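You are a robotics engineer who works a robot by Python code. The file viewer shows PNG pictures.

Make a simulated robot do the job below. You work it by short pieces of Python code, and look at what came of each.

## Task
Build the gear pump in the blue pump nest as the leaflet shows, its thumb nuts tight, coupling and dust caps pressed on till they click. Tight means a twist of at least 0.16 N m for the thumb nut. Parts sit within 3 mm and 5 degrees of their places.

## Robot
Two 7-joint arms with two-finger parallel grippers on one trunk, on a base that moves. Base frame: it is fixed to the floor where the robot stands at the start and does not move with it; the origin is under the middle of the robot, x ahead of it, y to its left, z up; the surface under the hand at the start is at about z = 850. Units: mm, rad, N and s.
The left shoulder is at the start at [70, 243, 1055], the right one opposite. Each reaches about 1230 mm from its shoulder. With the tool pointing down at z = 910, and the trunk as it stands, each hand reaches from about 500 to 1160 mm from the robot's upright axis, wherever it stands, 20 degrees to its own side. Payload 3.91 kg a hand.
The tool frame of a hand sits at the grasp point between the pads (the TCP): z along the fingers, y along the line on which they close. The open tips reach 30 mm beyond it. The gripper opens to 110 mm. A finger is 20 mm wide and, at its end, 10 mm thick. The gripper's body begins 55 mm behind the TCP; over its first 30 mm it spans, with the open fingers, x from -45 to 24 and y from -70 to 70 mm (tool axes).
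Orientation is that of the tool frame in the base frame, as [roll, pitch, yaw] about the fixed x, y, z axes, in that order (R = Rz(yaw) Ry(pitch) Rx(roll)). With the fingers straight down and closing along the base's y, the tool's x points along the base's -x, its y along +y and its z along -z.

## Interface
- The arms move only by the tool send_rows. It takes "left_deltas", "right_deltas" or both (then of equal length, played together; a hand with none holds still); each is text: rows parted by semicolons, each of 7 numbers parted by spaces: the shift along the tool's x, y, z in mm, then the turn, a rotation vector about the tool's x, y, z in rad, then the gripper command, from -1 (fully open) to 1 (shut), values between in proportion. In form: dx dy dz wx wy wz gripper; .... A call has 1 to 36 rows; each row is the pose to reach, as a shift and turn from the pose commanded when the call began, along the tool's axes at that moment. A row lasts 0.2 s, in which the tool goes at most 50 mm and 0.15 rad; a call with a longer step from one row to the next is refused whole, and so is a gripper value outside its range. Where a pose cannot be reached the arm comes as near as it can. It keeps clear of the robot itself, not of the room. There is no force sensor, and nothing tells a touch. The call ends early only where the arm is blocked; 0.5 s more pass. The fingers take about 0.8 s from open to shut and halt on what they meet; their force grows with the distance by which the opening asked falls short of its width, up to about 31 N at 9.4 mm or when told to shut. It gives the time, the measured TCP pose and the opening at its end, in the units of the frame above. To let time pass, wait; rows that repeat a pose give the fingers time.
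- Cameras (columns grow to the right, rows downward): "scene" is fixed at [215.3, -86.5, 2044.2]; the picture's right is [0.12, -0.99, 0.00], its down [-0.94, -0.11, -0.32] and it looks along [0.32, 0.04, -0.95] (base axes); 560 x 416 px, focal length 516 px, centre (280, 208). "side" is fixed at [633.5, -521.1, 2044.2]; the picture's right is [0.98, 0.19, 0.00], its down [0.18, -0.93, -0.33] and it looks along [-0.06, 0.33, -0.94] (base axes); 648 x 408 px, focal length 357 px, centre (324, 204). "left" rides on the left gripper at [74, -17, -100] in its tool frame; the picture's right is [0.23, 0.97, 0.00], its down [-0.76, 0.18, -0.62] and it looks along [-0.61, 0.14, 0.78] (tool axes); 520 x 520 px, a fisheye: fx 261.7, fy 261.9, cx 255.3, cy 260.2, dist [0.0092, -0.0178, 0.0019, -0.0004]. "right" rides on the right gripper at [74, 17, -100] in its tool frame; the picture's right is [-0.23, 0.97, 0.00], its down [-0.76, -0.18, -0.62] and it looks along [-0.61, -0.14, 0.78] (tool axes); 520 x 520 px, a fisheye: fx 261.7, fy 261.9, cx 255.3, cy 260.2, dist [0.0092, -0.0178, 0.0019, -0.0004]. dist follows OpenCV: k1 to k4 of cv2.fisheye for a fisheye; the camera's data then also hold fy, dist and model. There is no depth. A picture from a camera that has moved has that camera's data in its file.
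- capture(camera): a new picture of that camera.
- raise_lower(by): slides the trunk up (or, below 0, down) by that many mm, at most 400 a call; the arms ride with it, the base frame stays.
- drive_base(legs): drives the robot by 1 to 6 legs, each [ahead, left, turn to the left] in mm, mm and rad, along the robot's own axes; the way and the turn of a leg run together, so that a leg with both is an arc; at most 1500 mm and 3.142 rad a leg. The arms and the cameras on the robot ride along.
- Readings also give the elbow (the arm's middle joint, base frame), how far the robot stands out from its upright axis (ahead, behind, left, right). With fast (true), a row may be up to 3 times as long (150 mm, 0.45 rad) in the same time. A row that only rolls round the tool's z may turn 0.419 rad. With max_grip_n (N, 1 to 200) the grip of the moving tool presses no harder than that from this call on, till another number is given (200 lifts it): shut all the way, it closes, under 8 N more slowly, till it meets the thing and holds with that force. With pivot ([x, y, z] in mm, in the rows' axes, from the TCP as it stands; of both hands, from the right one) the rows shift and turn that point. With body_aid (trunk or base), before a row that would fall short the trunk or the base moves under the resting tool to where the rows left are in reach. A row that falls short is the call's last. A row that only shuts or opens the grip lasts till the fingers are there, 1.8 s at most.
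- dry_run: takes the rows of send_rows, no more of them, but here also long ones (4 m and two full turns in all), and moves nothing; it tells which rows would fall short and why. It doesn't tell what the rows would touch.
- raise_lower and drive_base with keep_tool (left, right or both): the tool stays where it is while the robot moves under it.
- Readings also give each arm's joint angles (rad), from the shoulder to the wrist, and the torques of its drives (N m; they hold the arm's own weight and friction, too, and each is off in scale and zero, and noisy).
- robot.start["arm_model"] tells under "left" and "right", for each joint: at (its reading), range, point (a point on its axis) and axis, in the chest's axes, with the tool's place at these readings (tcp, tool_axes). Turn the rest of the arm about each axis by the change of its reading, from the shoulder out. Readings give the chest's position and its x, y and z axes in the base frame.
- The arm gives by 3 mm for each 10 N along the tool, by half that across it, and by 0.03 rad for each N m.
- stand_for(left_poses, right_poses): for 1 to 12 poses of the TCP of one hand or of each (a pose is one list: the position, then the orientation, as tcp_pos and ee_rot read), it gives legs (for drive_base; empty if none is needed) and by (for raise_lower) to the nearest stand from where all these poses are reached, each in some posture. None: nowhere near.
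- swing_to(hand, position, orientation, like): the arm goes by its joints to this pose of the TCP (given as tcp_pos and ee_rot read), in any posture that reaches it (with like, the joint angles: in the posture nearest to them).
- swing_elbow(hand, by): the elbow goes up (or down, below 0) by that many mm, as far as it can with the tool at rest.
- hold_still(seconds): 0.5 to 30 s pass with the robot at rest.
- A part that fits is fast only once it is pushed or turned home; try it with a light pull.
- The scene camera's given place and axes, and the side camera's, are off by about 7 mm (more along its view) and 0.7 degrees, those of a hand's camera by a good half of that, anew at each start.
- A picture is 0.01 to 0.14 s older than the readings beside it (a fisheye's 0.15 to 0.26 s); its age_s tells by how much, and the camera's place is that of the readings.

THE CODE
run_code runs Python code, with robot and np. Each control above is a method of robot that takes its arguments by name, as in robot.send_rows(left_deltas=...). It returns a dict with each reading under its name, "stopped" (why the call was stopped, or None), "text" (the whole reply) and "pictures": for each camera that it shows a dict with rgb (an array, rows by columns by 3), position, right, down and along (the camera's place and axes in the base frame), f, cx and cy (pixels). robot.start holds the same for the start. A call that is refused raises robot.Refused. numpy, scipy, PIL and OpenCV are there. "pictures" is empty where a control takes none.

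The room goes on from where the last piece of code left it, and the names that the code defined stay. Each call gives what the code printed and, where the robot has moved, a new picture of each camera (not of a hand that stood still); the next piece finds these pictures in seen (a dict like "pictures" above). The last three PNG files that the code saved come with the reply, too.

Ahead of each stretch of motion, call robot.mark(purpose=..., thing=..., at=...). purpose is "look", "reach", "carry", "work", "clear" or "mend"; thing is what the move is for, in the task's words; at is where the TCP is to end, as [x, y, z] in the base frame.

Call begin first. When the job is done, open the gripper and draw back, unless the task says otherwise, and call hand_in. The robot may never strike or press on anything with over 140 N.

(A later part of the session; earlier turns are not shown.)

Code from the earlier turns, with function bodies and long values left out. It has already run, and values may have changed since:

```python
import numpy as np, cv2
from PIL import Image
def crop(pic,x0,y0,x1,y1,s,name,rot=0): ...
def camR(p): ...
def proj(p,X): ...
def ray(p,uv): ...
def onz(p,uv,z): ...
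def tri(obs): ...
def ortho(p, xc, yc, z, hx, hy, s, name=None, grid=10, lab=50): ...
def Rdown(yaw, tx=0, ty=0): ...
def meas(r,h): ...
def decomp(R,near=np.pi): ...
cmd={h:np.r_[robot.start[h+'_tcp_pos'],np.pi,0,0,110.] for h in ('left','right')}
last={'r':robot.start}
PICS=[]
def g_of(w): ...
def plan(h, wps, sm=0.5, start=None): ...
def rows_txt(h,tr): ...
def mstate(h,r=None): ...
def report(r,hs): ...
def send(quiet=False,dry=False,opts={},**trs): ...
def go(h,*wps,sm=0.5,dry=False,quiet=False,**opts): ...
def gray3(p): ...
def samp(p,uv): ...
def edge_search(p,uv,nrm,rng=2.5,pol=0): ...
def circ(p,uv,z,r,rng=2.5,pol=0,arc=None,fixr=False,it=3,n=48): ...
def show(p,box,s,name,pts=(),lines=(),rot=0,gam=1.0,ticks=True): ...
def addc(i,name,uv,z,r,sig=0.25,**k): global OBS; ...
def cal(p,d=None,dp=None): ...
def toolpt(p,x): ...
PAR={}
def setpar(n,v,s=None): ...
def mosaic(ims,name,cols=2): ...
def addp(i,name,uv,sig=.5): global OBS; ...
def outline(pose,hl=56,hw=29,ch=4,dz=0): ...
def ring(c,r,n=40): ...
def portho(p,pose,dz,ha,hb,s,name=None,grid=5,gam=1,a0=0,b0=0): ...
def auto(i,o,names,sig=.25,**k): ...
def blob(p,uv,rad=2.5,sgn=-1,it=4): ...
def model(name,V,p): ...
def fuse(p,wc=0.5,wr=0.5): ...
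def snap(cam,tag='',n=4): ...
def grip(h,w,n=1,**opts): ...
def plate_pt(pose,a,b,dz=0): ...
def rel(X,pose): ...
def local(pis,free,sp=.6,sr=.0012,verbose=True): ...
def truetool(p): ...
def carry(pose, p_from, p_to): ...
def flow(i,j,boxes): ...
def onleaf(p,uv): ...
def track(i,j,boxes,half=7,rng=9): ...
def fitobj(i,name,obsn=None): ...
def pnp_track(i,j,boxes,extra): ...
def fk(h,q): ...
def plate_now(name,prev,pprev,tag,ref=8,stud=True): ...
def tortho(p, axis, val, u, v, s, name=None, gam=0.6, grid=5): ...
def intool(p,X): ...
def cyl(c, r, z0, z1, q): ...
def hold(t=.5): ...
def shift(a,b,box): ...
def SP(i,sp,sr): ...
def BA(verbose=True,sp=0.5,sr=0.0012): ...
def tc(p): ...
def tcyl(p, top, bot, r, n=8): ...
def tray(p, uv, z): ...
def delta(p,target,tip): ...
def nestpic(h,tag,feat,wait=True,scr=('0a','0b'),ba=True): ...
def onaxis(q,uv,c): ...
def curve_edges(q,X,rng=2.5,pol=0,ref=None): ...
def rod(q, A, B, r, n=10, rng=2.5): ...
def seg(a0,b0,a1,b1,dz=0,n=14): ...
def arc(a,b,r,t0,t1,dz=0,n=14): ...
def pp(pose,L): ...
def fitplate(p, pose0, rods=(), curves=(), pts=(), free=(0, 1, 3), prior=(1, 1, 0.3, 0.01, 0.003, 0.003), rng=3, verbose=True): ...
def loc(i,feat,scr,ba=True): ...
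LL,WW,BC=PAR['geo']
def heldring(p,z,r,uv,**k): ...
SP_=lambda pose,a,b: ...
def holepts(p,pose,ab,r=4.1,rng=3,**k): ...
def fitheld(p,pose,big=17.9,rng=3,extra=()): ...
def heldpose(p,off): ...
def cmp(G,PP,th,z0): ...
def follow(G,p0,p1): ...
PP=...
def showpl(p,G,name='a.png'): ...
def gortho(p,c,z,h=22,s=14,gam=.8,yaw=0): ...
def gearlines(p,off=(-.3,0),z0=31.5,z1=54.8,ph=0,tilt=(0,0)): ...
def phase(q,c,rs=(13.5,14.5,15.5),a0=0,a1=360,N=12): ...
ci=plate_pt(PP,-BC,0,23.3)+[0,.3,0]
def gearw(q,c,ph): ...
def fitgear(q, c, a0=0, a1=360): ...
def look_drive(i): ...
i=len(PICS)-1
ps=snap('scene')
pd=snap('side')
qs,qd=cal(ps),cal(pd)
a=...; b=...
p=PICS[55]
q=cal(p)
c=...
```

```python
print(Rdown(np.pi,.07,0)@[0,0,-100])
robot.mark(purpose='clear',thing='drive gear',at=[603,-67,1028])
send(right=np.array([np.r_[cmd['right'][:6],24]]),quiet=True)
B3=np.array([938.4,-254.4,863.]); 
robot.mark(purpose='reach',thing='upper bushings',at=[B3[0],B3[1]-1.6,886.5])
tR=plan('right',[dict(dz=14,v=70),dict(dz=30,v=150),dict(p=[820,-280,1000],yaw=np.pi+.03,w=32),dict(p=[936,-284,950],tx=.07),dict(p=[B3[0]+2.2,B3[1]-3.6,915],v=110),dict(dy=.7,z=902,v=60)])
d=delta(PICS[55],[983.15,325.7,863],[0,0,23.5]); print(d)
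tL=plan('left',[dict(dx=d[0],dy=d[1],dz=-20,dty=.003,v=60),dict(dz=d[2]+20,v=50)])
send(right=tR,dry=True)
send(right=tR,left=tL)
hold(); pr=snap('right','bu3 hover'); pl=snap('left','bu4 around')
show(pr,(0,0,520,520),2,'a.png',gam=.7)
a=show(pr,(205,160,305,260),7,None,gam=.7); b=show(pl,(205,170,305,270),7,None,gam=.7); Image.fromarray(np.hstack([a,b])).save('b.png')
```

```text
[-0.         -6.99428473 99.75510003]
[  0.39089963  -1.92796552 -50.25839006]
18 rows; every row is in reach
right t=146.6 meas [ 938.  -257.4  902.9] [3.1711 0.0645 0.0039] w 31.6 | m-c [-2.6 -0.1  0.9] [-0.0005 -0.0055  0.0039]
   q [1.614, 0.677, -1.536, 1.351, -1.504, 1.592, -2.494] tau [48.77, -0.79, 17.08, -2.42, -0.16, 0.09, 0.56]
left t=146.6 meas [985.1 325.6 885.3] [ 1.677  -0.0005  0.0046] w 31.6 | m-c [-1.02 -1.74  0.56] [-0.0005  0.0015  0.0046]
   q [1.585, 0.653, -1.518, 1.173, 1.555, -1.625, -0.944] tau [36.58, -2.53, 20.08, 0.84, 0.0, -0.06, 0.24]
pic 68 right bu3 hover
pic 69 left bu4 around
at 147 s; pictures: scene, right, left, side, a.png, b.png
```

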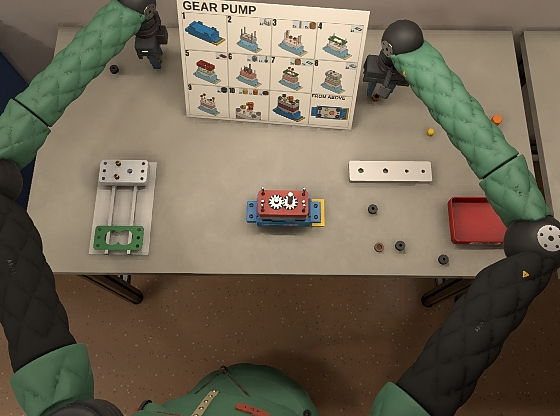

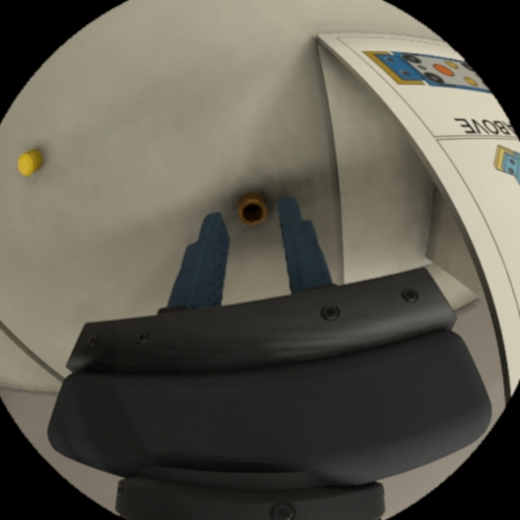

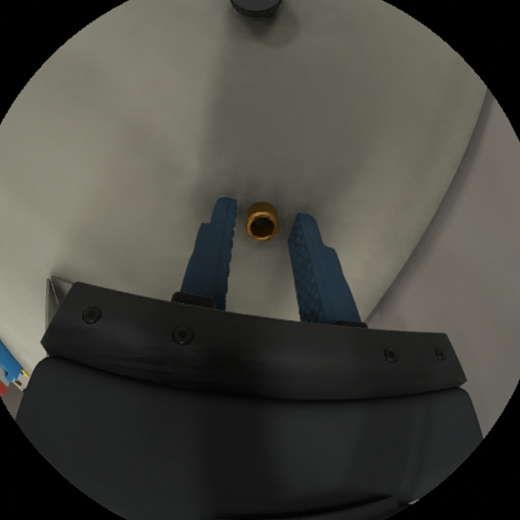

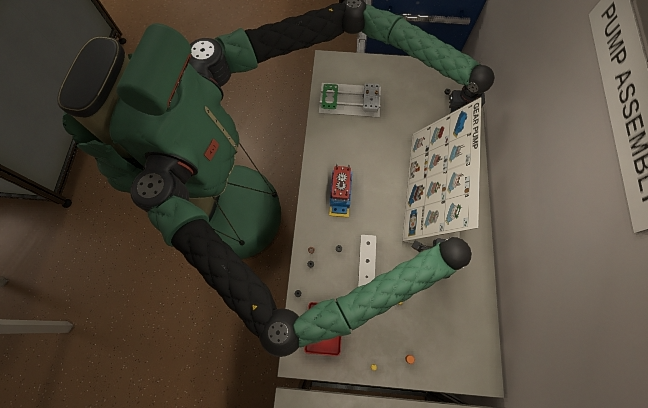

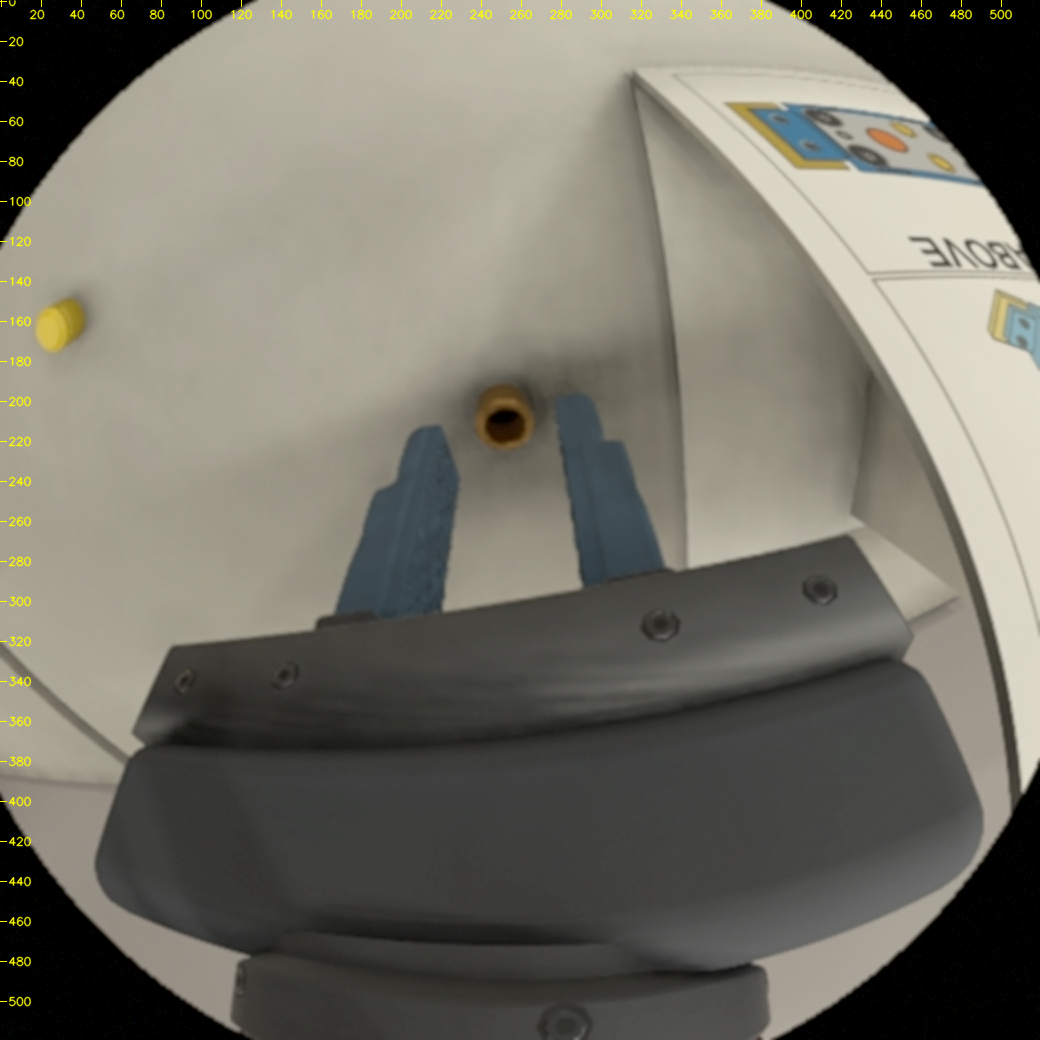

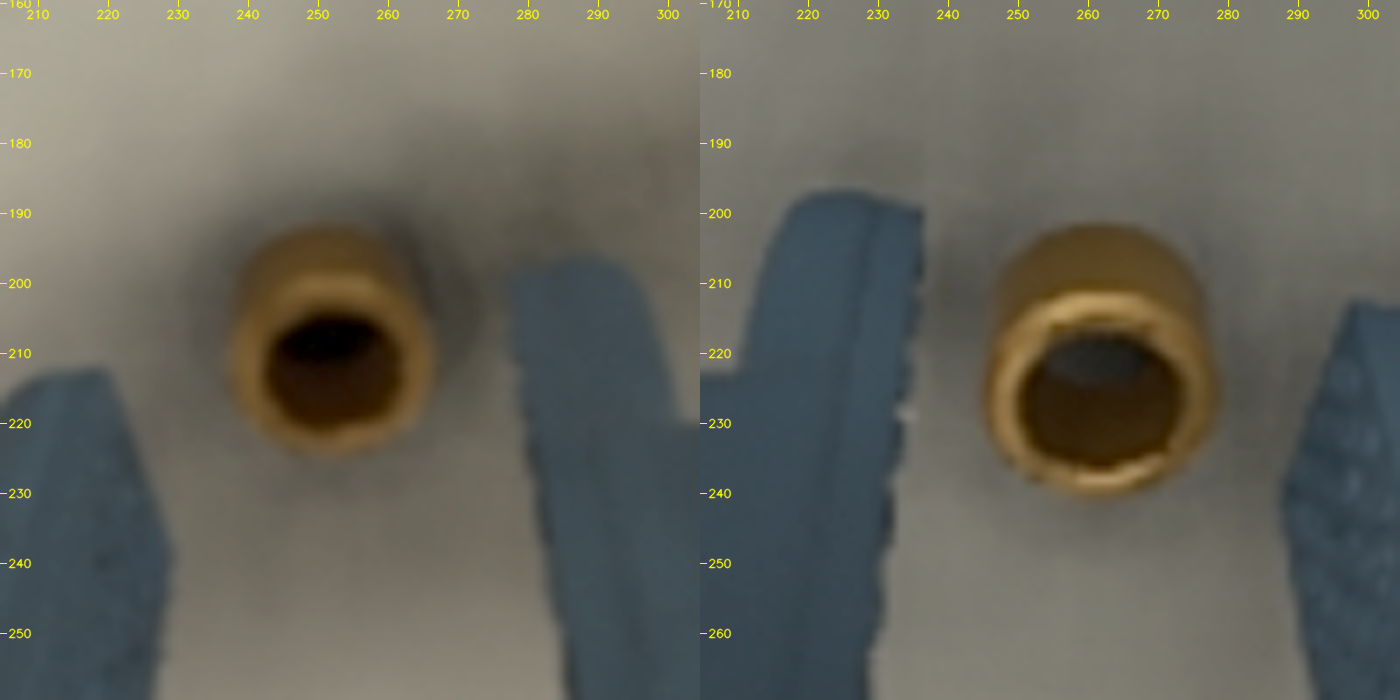

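```python
for p,uv in ((pr,(252.2,212)),(pl,(262,226.5))):
    tc(p); q=cal(p)
    c=circ(q,uv,863,6.2,pol=1,rng=1.5); print(c['c'],c['r'],c['rms'],intool(p,c['c']),delta(p,c['c'],[0,0,23.5]))
    p['bu']=c['c']
ims=[show(p,box,8,None,lines=cyl(p['bu'],8.5,849.3,863,cal(p))+[proj(cal(p),ring(p['bu'],6.2))],gam=.7) for p,box in ((pr,(222,182,282,242)),(pl,(232,192,292,252)))]
Image.fromarray(np.hstack(ims)).save('a.png')
```

```text
true-cmd [-2.11 -0.66  1.86] [-0.0003 -0.0044  0.0041]
[ 939.45707641 -255.53624731  863.        ] 6.251065151365646 0.07907801156985757 [-1.12850622 -0.28782699 40.92901029] [  1.06573241   0.88825673 -17.41269608]
true-cmd [-1.13 -2.04  0.62] [-0.0008  0.0016  0.0043]
[983.69037858 325.82812253 863.        ] 6.271678073217351 0.09737986918595566 [ 0.65989446 -1.13740776 22.36614757] [-1.1958984   0.53639289  1.13880996]
at 147 s; pictures: a.png
```

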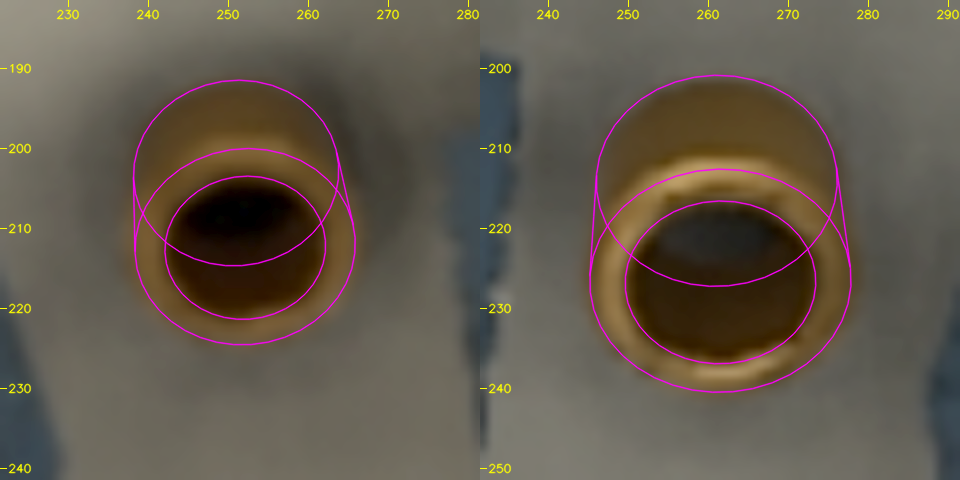

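```python
tR=plan('right',[dict(dx=.7,dy=.9,dz=-18.2,v=45)],sm=.3)
tL=plan('left',[dict(dx=-1.2,dy=.9,dz=.3,dty=-.003,t=.3)],sm=.2)
tR[-1,6]=26; tL=np.vstack([tL]+[tL[-1:]]*(len(tR)-len(tL))); tL[-1,6]=26
tR=np.vstack([tR]+[np.r_[tR[-1,:6],0]]*2); tL=np.vstack([tL]+[np.r_[tL[-1,:6],0]]*2)
send(right=tR,left=tL)
pr=snap('right','bu3 gripped'); pl=snap('left','bu4 gripped')
a=show(pr,(215,180,295,260),8,None,gam=.7); b=show(pl,(220,180,300,260),8,None,gam=.7); Image.fromarray(np.hstack([a,b])).save('b.png')
```

```text
right t=148.9 meas [ 939.3 -256.4  885.6] [ 3.1703  0.0657 -0.0031] w 16.7 | m-c [-2.   0.   1.8] [-0.0012 -0.0043 -0.0031]
   q [1.595, 0.679, -1.539, 1.354, -1.518, 1.569, -2.492] tau [48.59, -0.45, 17.4, -1.26, -0.4, -0.08, 0.5]
left t=148.9 meas [983.9 327.3 886.5] [ 1.678  -0.0002  0.0016] w 16.8 | m-c [-1.02 -0.94  1.46] [0.0005 0.0018 0.0046]
   q [1.585, 0.658, -1.517, 1.18, 1.552, -1.623, -0.942] tau [36.44, -2.62, 19.67, 1.69, 0.02, -0.06, 0.26]
pic 70 right bu3 gripped
pic 71 left bu4 gripped
at 149 s; pictures: scene, right, left, side, b.png
```

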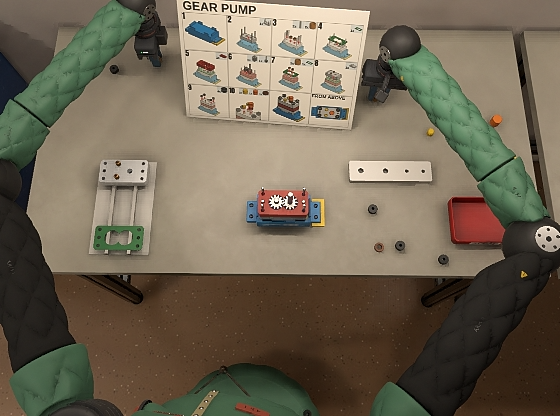

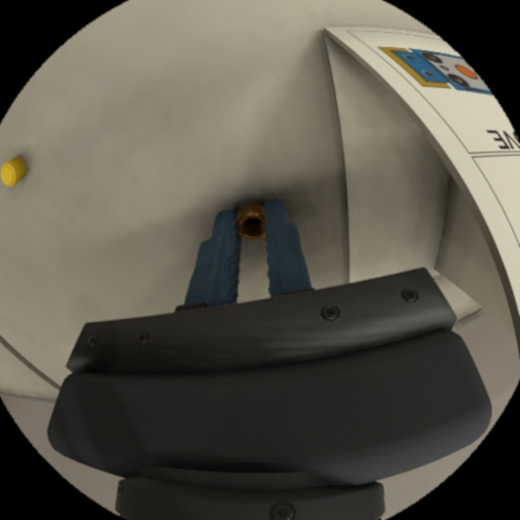

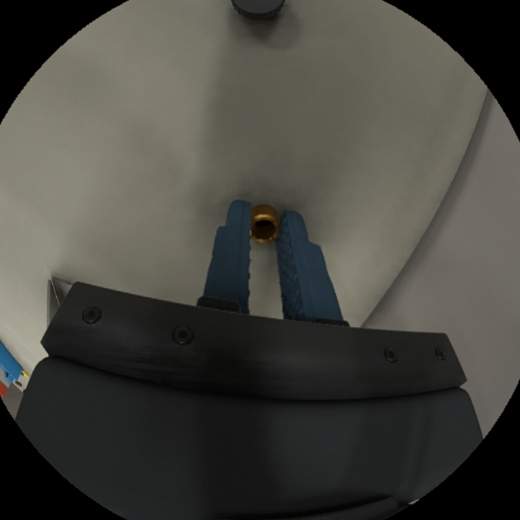

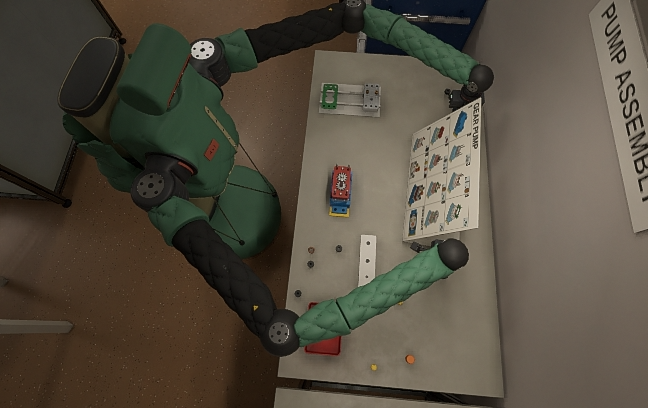

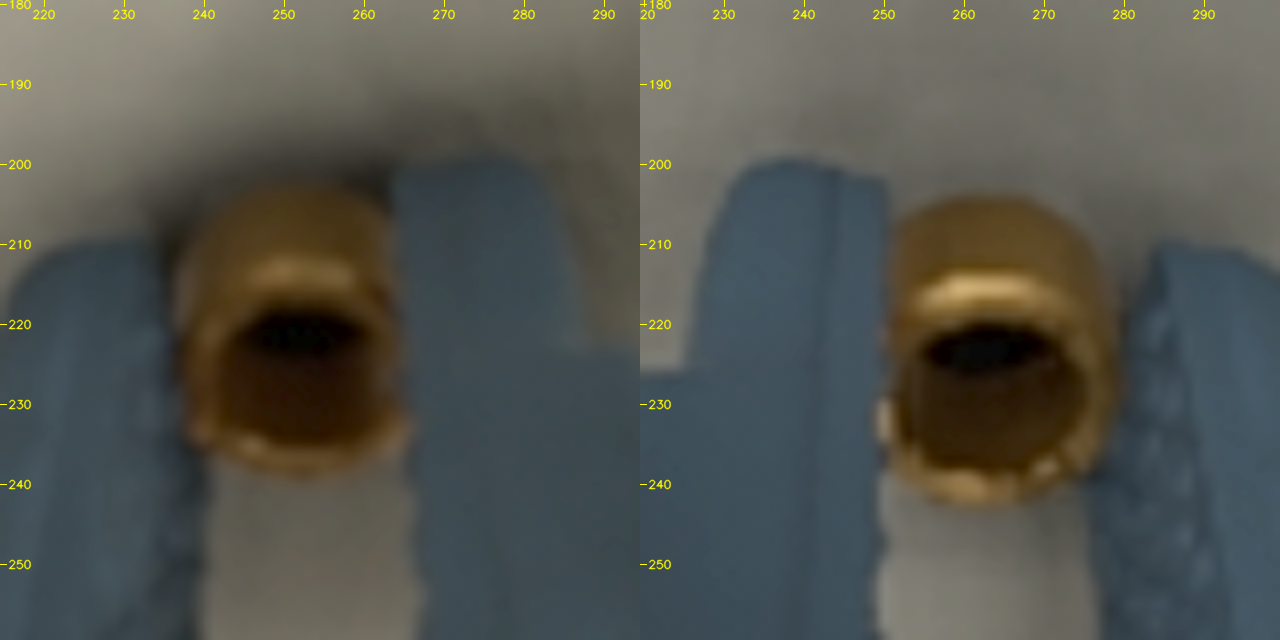

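```python
DS=np.array([603.7,-67.3,984.1])
robot.mark(purpose='carry',thing='bushing for the drive shaft',at=[DS[0],DS[1],968])
tR=plan('right',[dict(dz=12,dy=-3,v=60),dict(p=[925,-284,930],v=150),dict(p=[820,-280,990],tx=0),dict(p=[640,-110,1042],yaw=np.pi+.105),dict(p=[DS[0]+1.9,DS[1]-.3,1040],v=130),dict(z=1022.5,v=50)])
tL=plan('left',[dict(dz=15,v=60),dict(p=[960,335,935],v=150),dict(p=[800,330,990],tx=0,ty=0),dict(p=[660,190,1015],v=160)])
send(right=tR,left=tL)
hold(); p=snap('right','bu3 over shaft')
show(p,(170,110,360,300),5,'a.png',gam=.7)
```

```text
right t=152.9 meas [ 603.2  -66.9 1023.9] [ 3.2422 -0.0047  0.0005] w 16.7 | m-c [-2.4  0.7  1.4] [-0.0044 -0.0047  0.0005]
   q [1.785, 0.681, -1.456, 2.115, -1.306, 1.698, -1.782] tau [36.56, -2.23, 15.74, -4.92, -0.46, -0.06, 0.6]
left t=152.9 meas [ 659.   189.7 1017.3] [ 1.678  -0.0012  0.0015] w 16.8 | m-c [-1.  -0.3  2.3] [ 0.0005 -0.0012  0.0015]
   q [1.728, 0.873, -1.426, 2.054, 1.778, -1.754, -0.257] tau [26.18, -4.96, 19.52, -3.05, -0.11, -0.05, 0.31]
pic 72 right bu3 over shaft
at 153 s; pictures: scene, right, left, side, a.png
```

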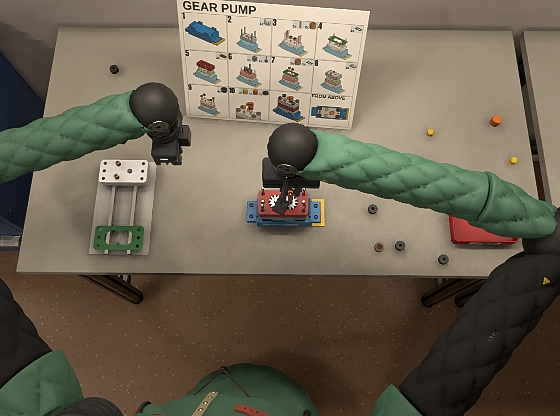

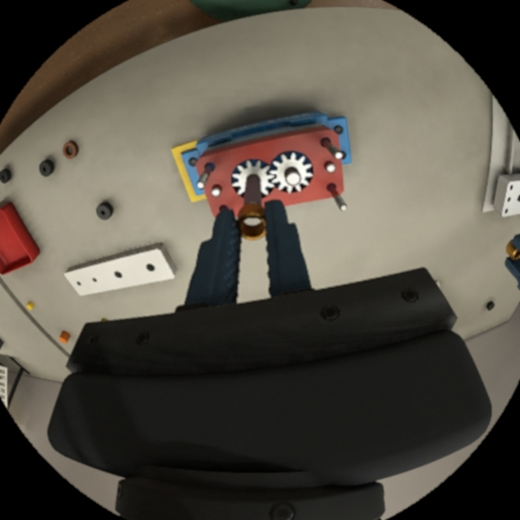

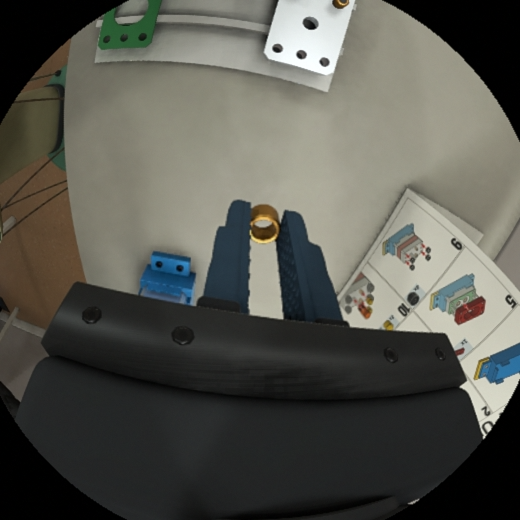

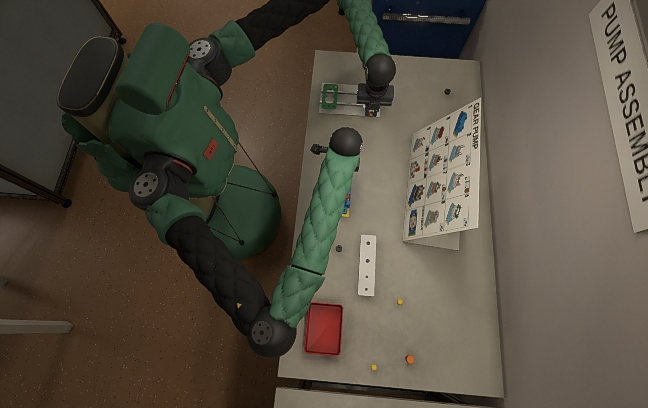

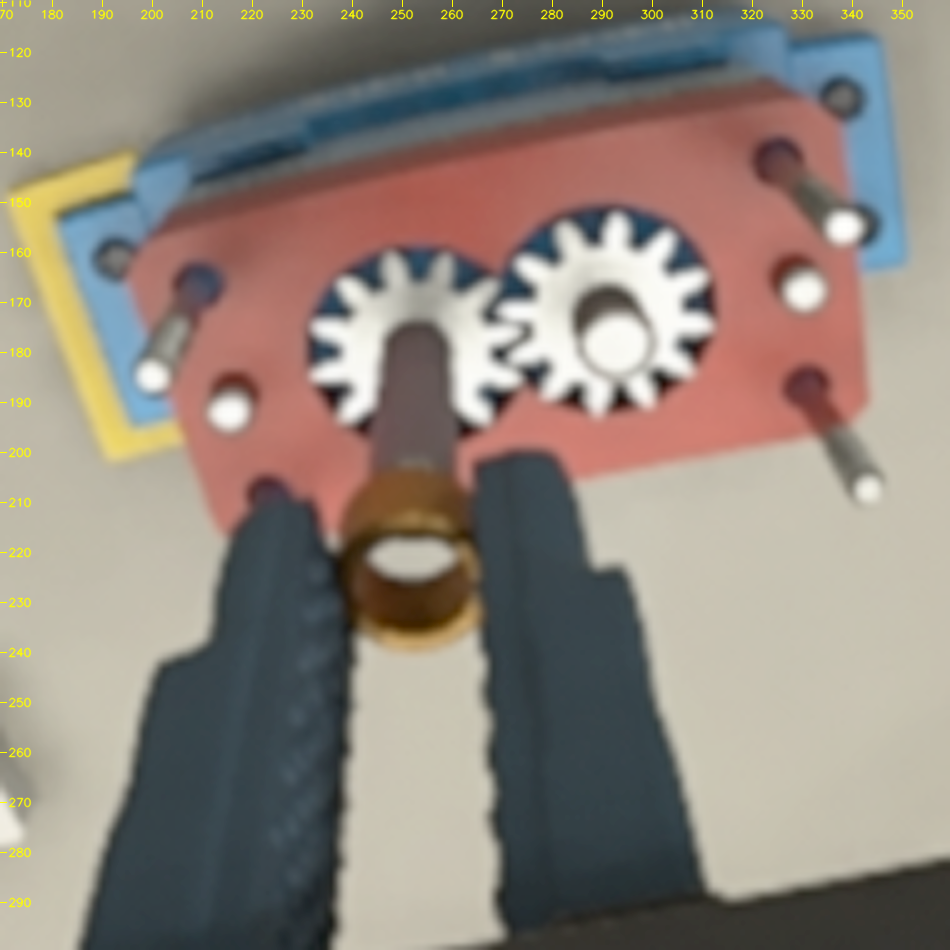

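```python
def look_bu(i,scr,bt,cen,box,ztop,name='a.png',arcs=(-150,150)):
    p=PICS[i]; loc(i,{},scr,ba=False); q=cal(p)
    for nm,X,r,arc_,pol in [('dwL',plate_pt(PP,-LL,0,28.2),3.2,None,-1),('dwR',plate_pt(PP,LL,0,28.2),3.2,None,-1),('idltop',plate_pt(PP,-BC,0,36.3),5.6,None,-1)]:
        c=circ(q,X,X[2],r,rng=3,pol=pol,arc=arc_,fixr=arc_ is not None); print(nm,np.round(c['c'],2),np.round(c['c']-X,2),round(c['r'],2),round(c['rms'],2))
    bt=np.array(bt,float)
    L=[(l,1) for l in cyl(cen,5.8,930.7,ztop,q)]+tcyl(p,bt,bt+[0,0,13.7],8.5)+tcyl(p,bt,bt+[0,0,13.7],6.25)[2:]
    show(p,box,11,name,lines=L,gam=.6); print('delta',delta(p,[cen[0],cen[1],ztop],bt+[0,0,13.7]))
    return p,q
p,q=look_bu(72,['0a','1a'],[0,0,22.7],DS,(220,155,290,245),984.1)
print('idler',fitgear(q,ci,-60,240)); print('drive',fitgear(q,np.r_[DS[:2],930.7],60,300))
uv,nn,ok,off,wd=rod(q,np.r_[DS[:2],936],np.r_[DS[:2],970],5.8); print(np.round(off,2),np.round(wd,2),nn[0])
show(p,(220,155,290,245),11,'b.png',gam=.6)
```

```text
true-cmd [-2.45  0.55  2.92] [-0.0026 -0.0042 -0.0003]
dwL [597.31  -6.01 935.62] [0.4  0.52 0.  ] 2.87 0.05
dwR [607.05 -97.98 935.62] [ 0.58 -0.02  0.  ] 2.83 0.12
idltop [600.28 -36.99 943.72] [0.19 0.05 0.  ] 4.54 0.07
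delta [ 0.53697868 -0.10013914 -4.92468993]
idler (array([600.75317415, -36.76489847, 930.72303728]), np.float64(-0.18008955186030373))
drive (array([603.01908006, -67.7028166 , 930.7       ]), np.float64(0.102358271534173))
[-0.37 -0.29 -0.2  -0.29 -0.17 -0.16 -0.06  0.77 -0.18 -0.3 ] [-0.19 -0.09 -0.08 -0.07  0.06  1.41  2.27  1.51  0.28  0.05] [ 0.99914086 -0.04144334]
at 153 s; pictures: a.png, b.png
```

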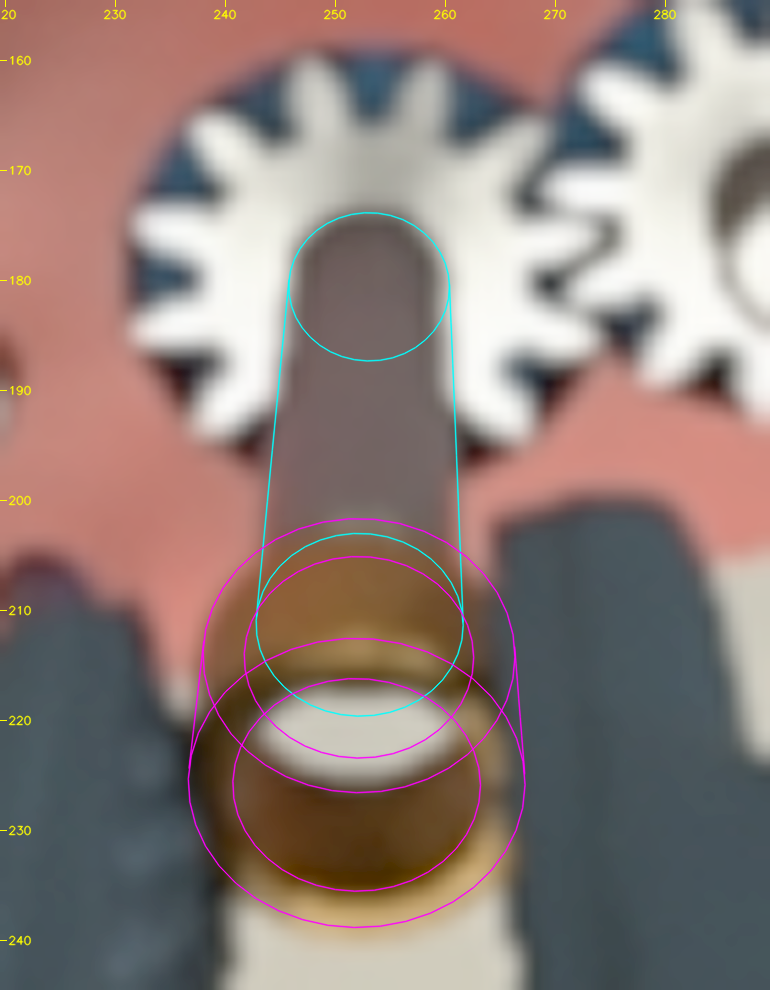

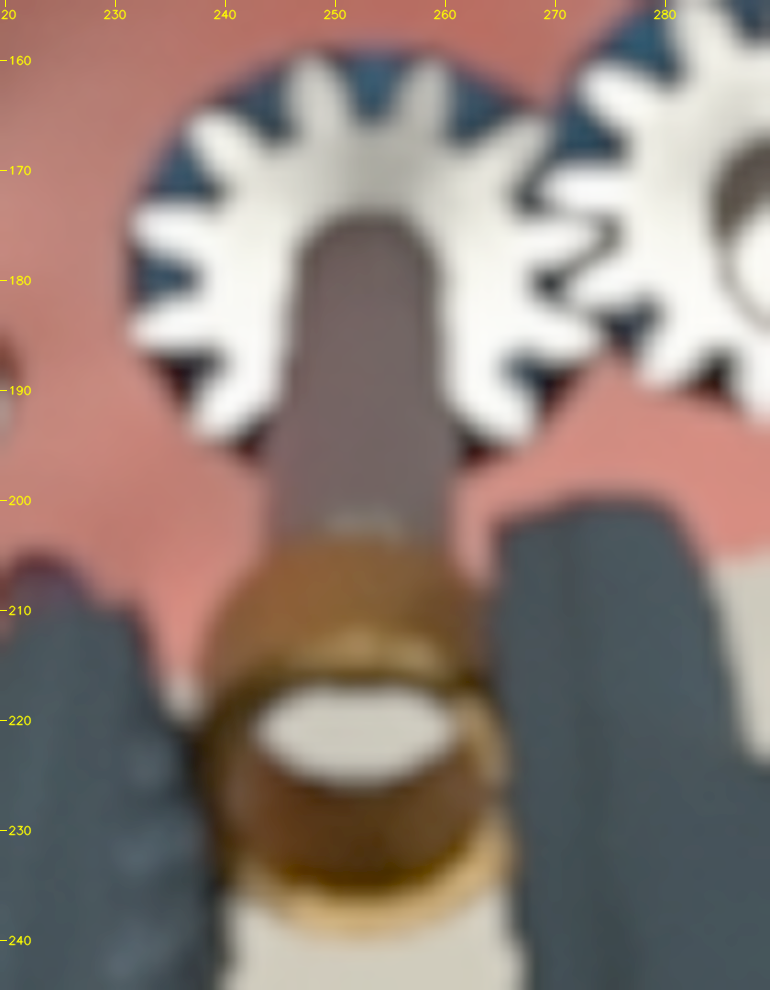

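```python
go('right',dict(dx=-.15,dy=-.25,dtx=.002,dz=-1,t=.15),dict(dz=-10,v=13),sm=.2)
hold(); p=snap('right','bu3 entered'); i=len(PICS)-1
DS=np.array([603.4,-67.5,984.1])
p,q=look_bu(i,['0a','1a'],[-.4,0,22.7],DS,(220,155,290,245),984.1)
```

```text
right t=154.8 meas [ 604.1  -67.4 1012.3] [ 3.2422 -0.0047  0.0005] w 16.7 | m-c [-1.35  0.45  0.8 ] [-0.0044 -0.0067  0.0005]
   q [1.772, 0.684, -1.463, 2.122, -1.321, 1.689, -1.782] tau [37.62, -1.4, 15.35, -5.27, -0.39, -0.13, 0.6]
pic 73 right bu3 entered
true-cmd [-1.57  0.45  2.2 ] [-0.0032 -0.0059  0.0013]
dwL [597.45  -5.96 935.62] [0.54 0.57 0.  ] 2.84 0.09
dwR [607.13 -97.67 935.62] [0.65 0.28 0.  ] 2.86 0.07
idltop [600.45 -36.82 943.72] [0.35 0.21 0.  ] 4.56 0.08
delta [-0.83222865  0.00628455  6.79561236]
at 155 s; pictures: scene, right, side, a.png
```

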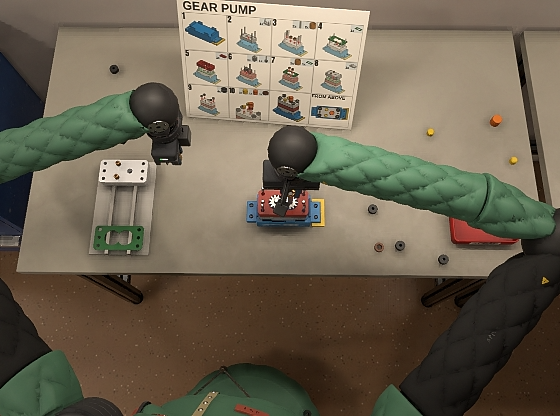

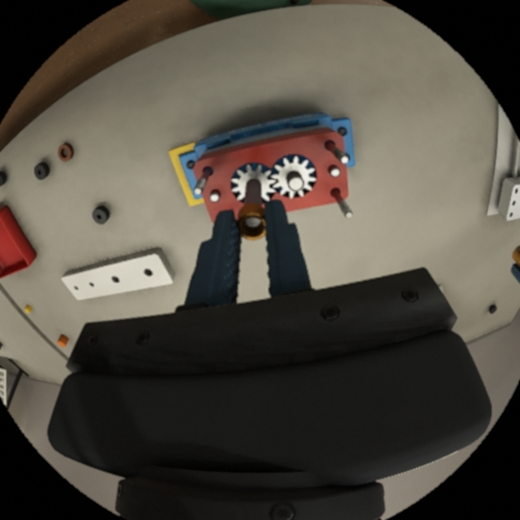

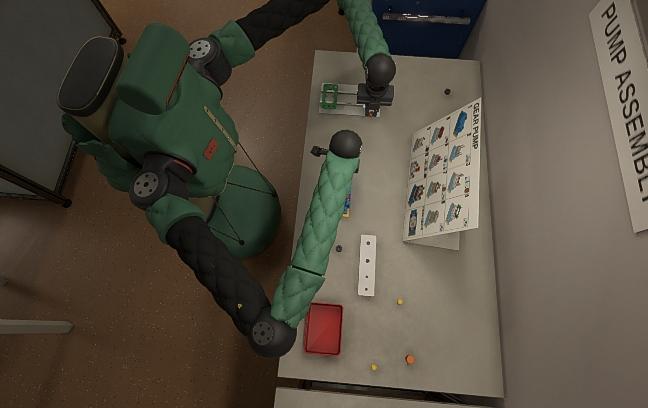

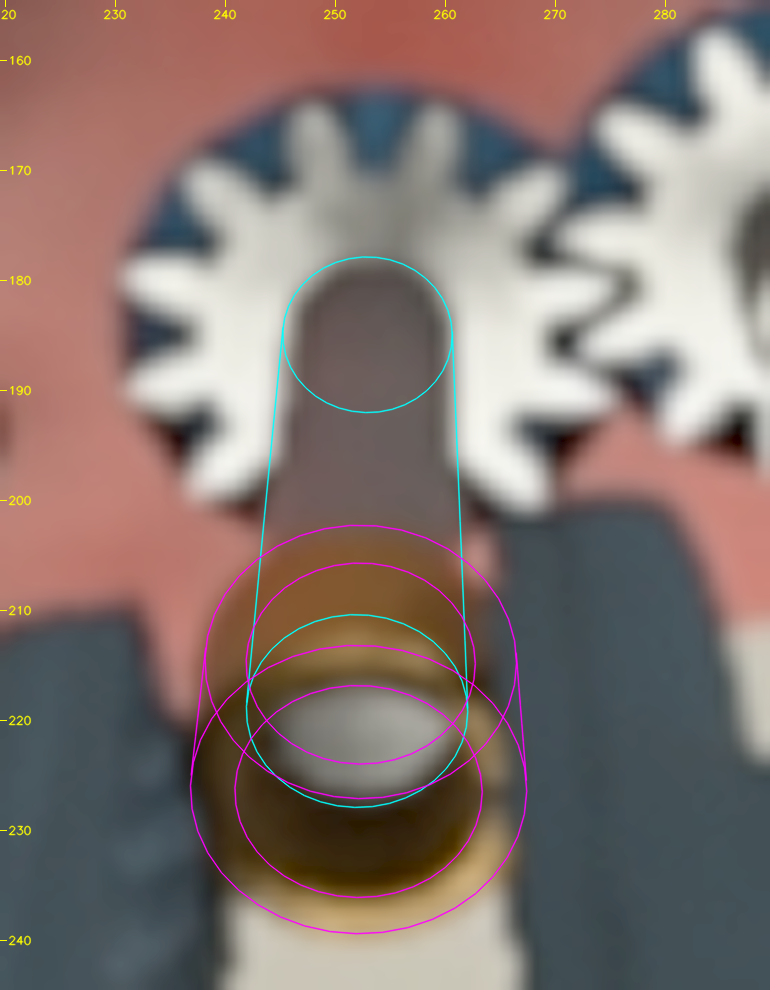

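```python
go('right',dict(dx=-.55,dz=-5,v=25),dict(dz=-34,v=40),dict(dz=-6.5,v=20),sm=.3)
hold(); p=snap('right','bu3 down'); i=len(PICS)-1
p,q=look_bu(i,['0a','1a'],[-.4,0,22.7],DS,(220,175,330,275),984.1)
```

```text
right t=157.7 meas [602.3 -68.1 968. ] [ 3.2422 -0.0045 -0.0015] w 16.7 | m-c [-2.6  -0.25  2.  ] [-0.0044 -0.0065 -0.0015]
   q [1.726, 0.693, -1.504, 2.15, -1.389, 1.644, -1.775] tau [37.15, -1.41, 15.14, -3.95, -0.21, 0.34, 0.49]
pic 74 right bu3 down
true-cmd [-2.88 -0.14  3.36] [-0.0031 -0.0056 -0.0013]
dwL [597.36  -5.64 935.62] [0.45 0.88 0.  ] 2.92 0.08
dwR [607.23 -98.3  935.62] [ 0.75 -0.34  0.  ] 2.9 0.06
idltop [600.31 -36.8  943.72] [0.21 0.23 0.  ] 4.79 0.13
delta [ 0.93018178  0.5821664  51.13709232]
at 158 s; pictures: scene, right, side, a.png
```

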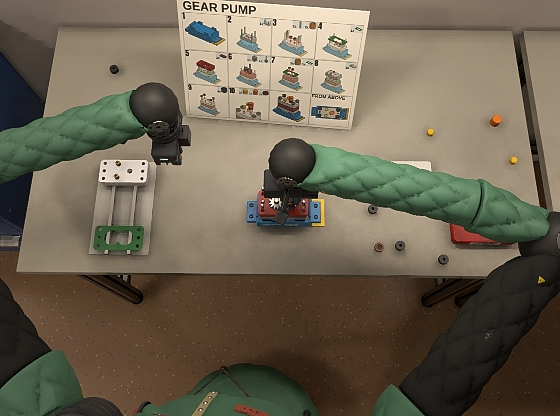

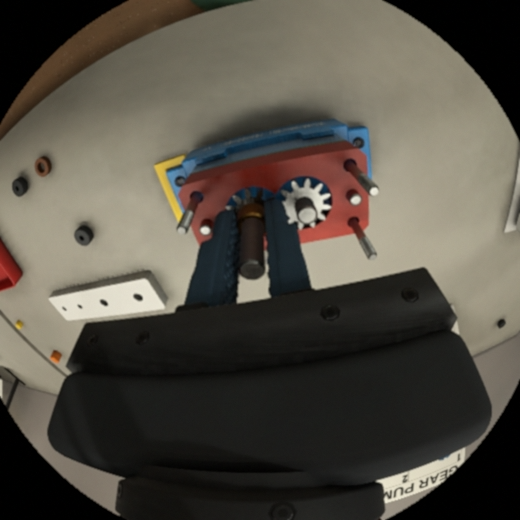

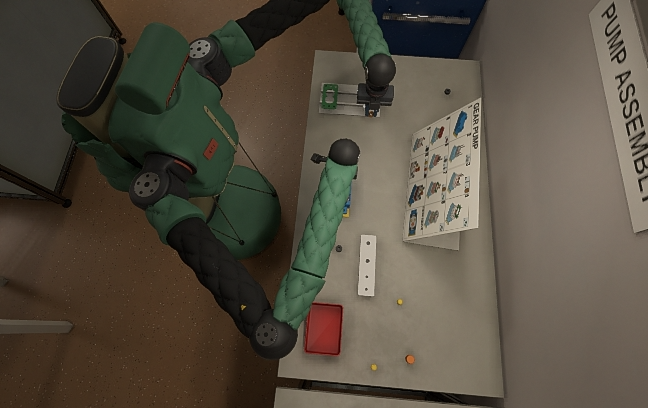

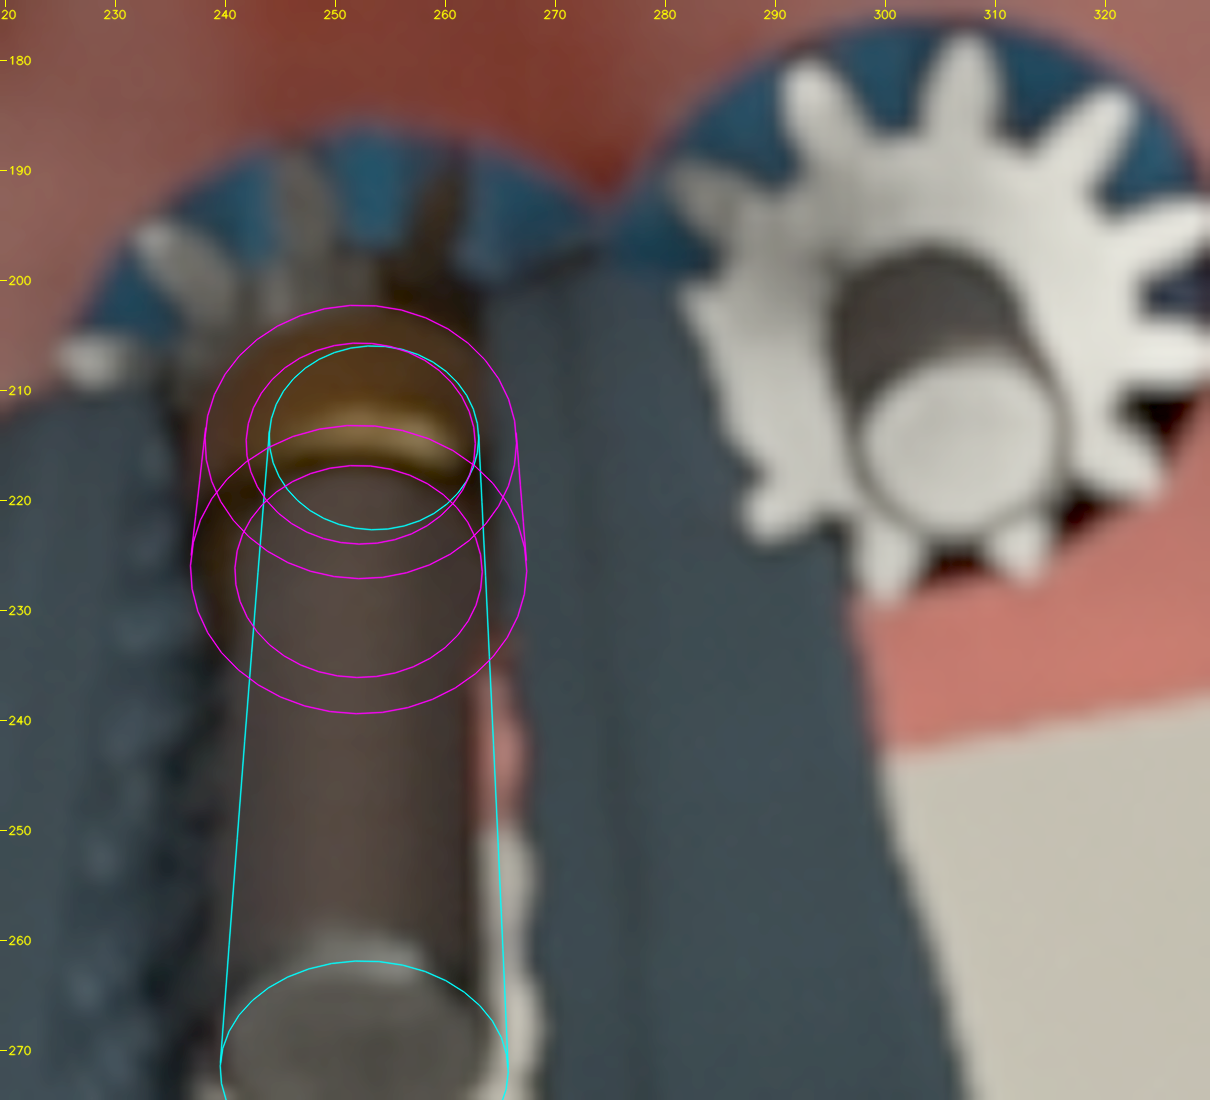

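```python
a=show(PICS[74],(60,210,110,260),9,None,gam=.5); b=show(PICS[74],(0,150,60,200),9,None,gam=.5); c=show(PICS[69],(225,0,290,25),8,None,gam=.4)
d=show(PICS[74],(335,150,395,270),7,None,gam=.8); e=show(PICS[74],(165,185,225,245),7,None,gam=.8)
W=np.zeros((900,1500,3),np.uint8)
for im,(y,x) in ((a,(0,0)),(b,(0,450)),(c,(460,0)),(d,(0,1000)),(e,(460,550))): W[y:y+im.shape[0],x:x+im.shape[1]]=im
Image.fromarray(W).save('a.png')
```

```text
at 158 s; pictures: a.png
```

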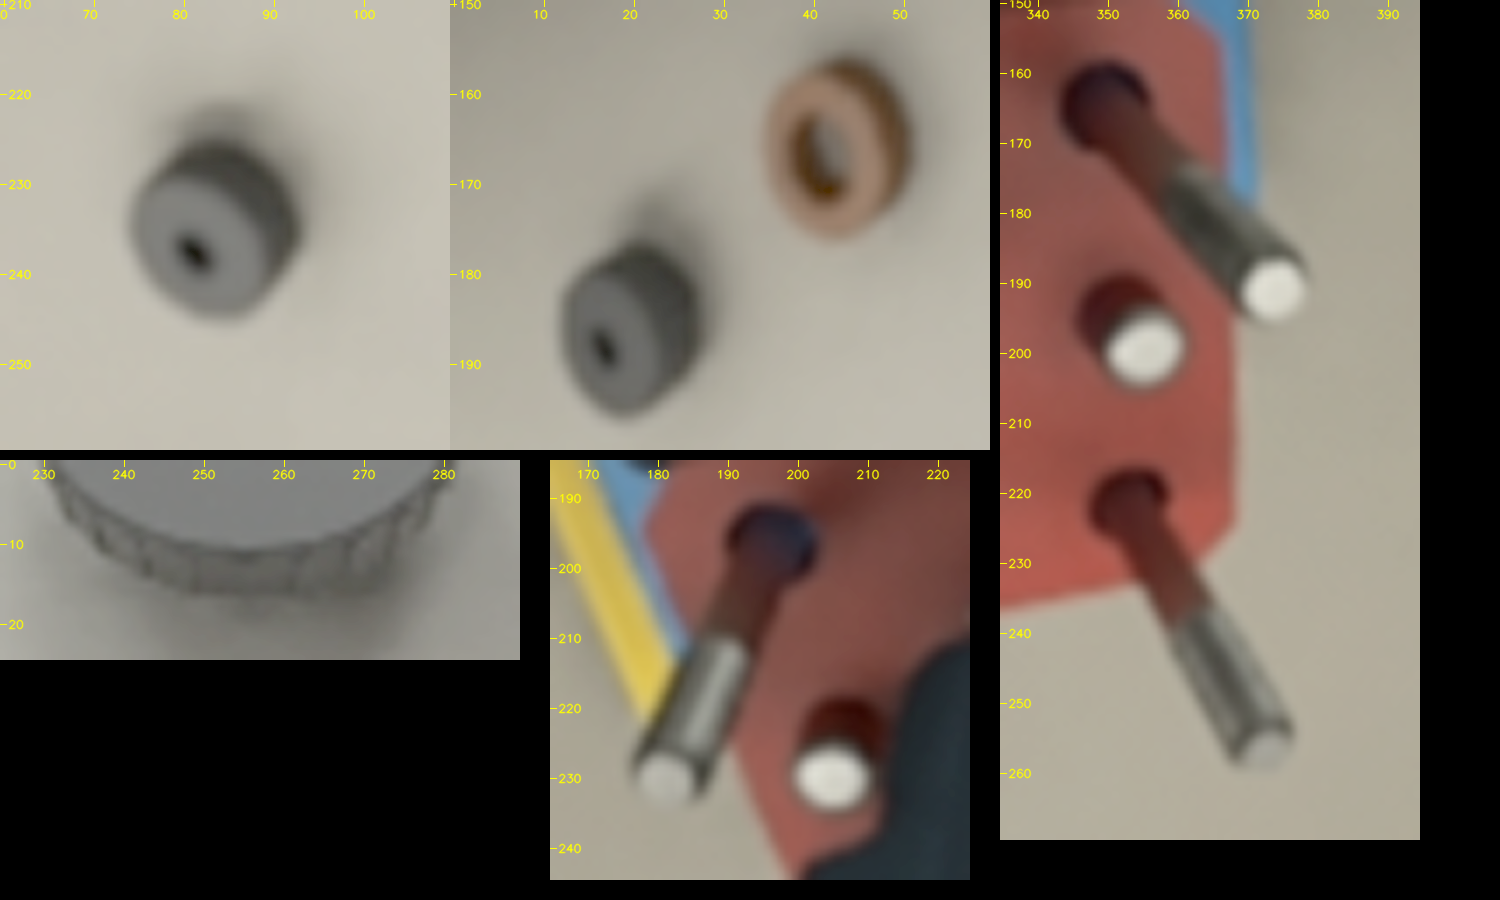

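```python
robot.mark(purpose='clear',thing='bushing on the drive shaft',at=[604,-68,1026])
send(right=np.array([np.r_[cmd['right'][:6],23.5]]),quiet=True)
IS=np.array([600.4,-36.9,943.7]); N1=PAR['nut1']
robot.mark(purpose='carry',thing='bushing for the idler gear',at=[IS[0],IS[1],968])
tR=plan('right',[dict(dz=14,v=60),dict(dz=48,v=140),dict(p=[622,-190,1015],tx=0,w=40),dict(p=[N1[0]+2,N1[1]-.3,960]),dict(z=915,v=100)])
tL=plan('left',[dict(t=.9),dict(p=[612,20,1016]),dict(p=[IS[0]+1.2,IS[1]+.3,1012],v=130),dict(z=983,v=60)])
send(right=tR,left=tL)
hold(); p=snap('left','bu4 over stub'); pr=snap('right','nut1 hover')
show(p,(160,100,360,300),5,'a.png',gam=.7)
```

```text
right t=163.2 meas [ 634.3 -264.7  919.3] [ 3.2452  0.002  -0.0038] w 39.4 | m-c [-1.31  0.18  4.3 ] [-0.0014  0.002  -0.0038]
   q [1.637, 1.047, -1.511, 2.157, -1.489, 1.642, -2.131] tau [29.71, -0.93, 16.09, -2.92, -0.48, -0.07, 0.46]
left t=163.2 meas [600.3 -36.3 984.7] [ 1.678  -0.0002  0.0016] w 16.8 | m-c [-1.3  0.3  1.7] [ 0.0005 -0.0002  0.0016]
   q [1.714, 0.487, -1.463, 2.056, 1.756, -1.663, 0.119] tau [29.89, -3.09, 20.15, -3.49, 0.04, -0.13, 0.27]
pic 75 left bu4 over stub
pic 76 right nut1 hover
at 164 s; pictures: scene, right, left, side, a.png
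```

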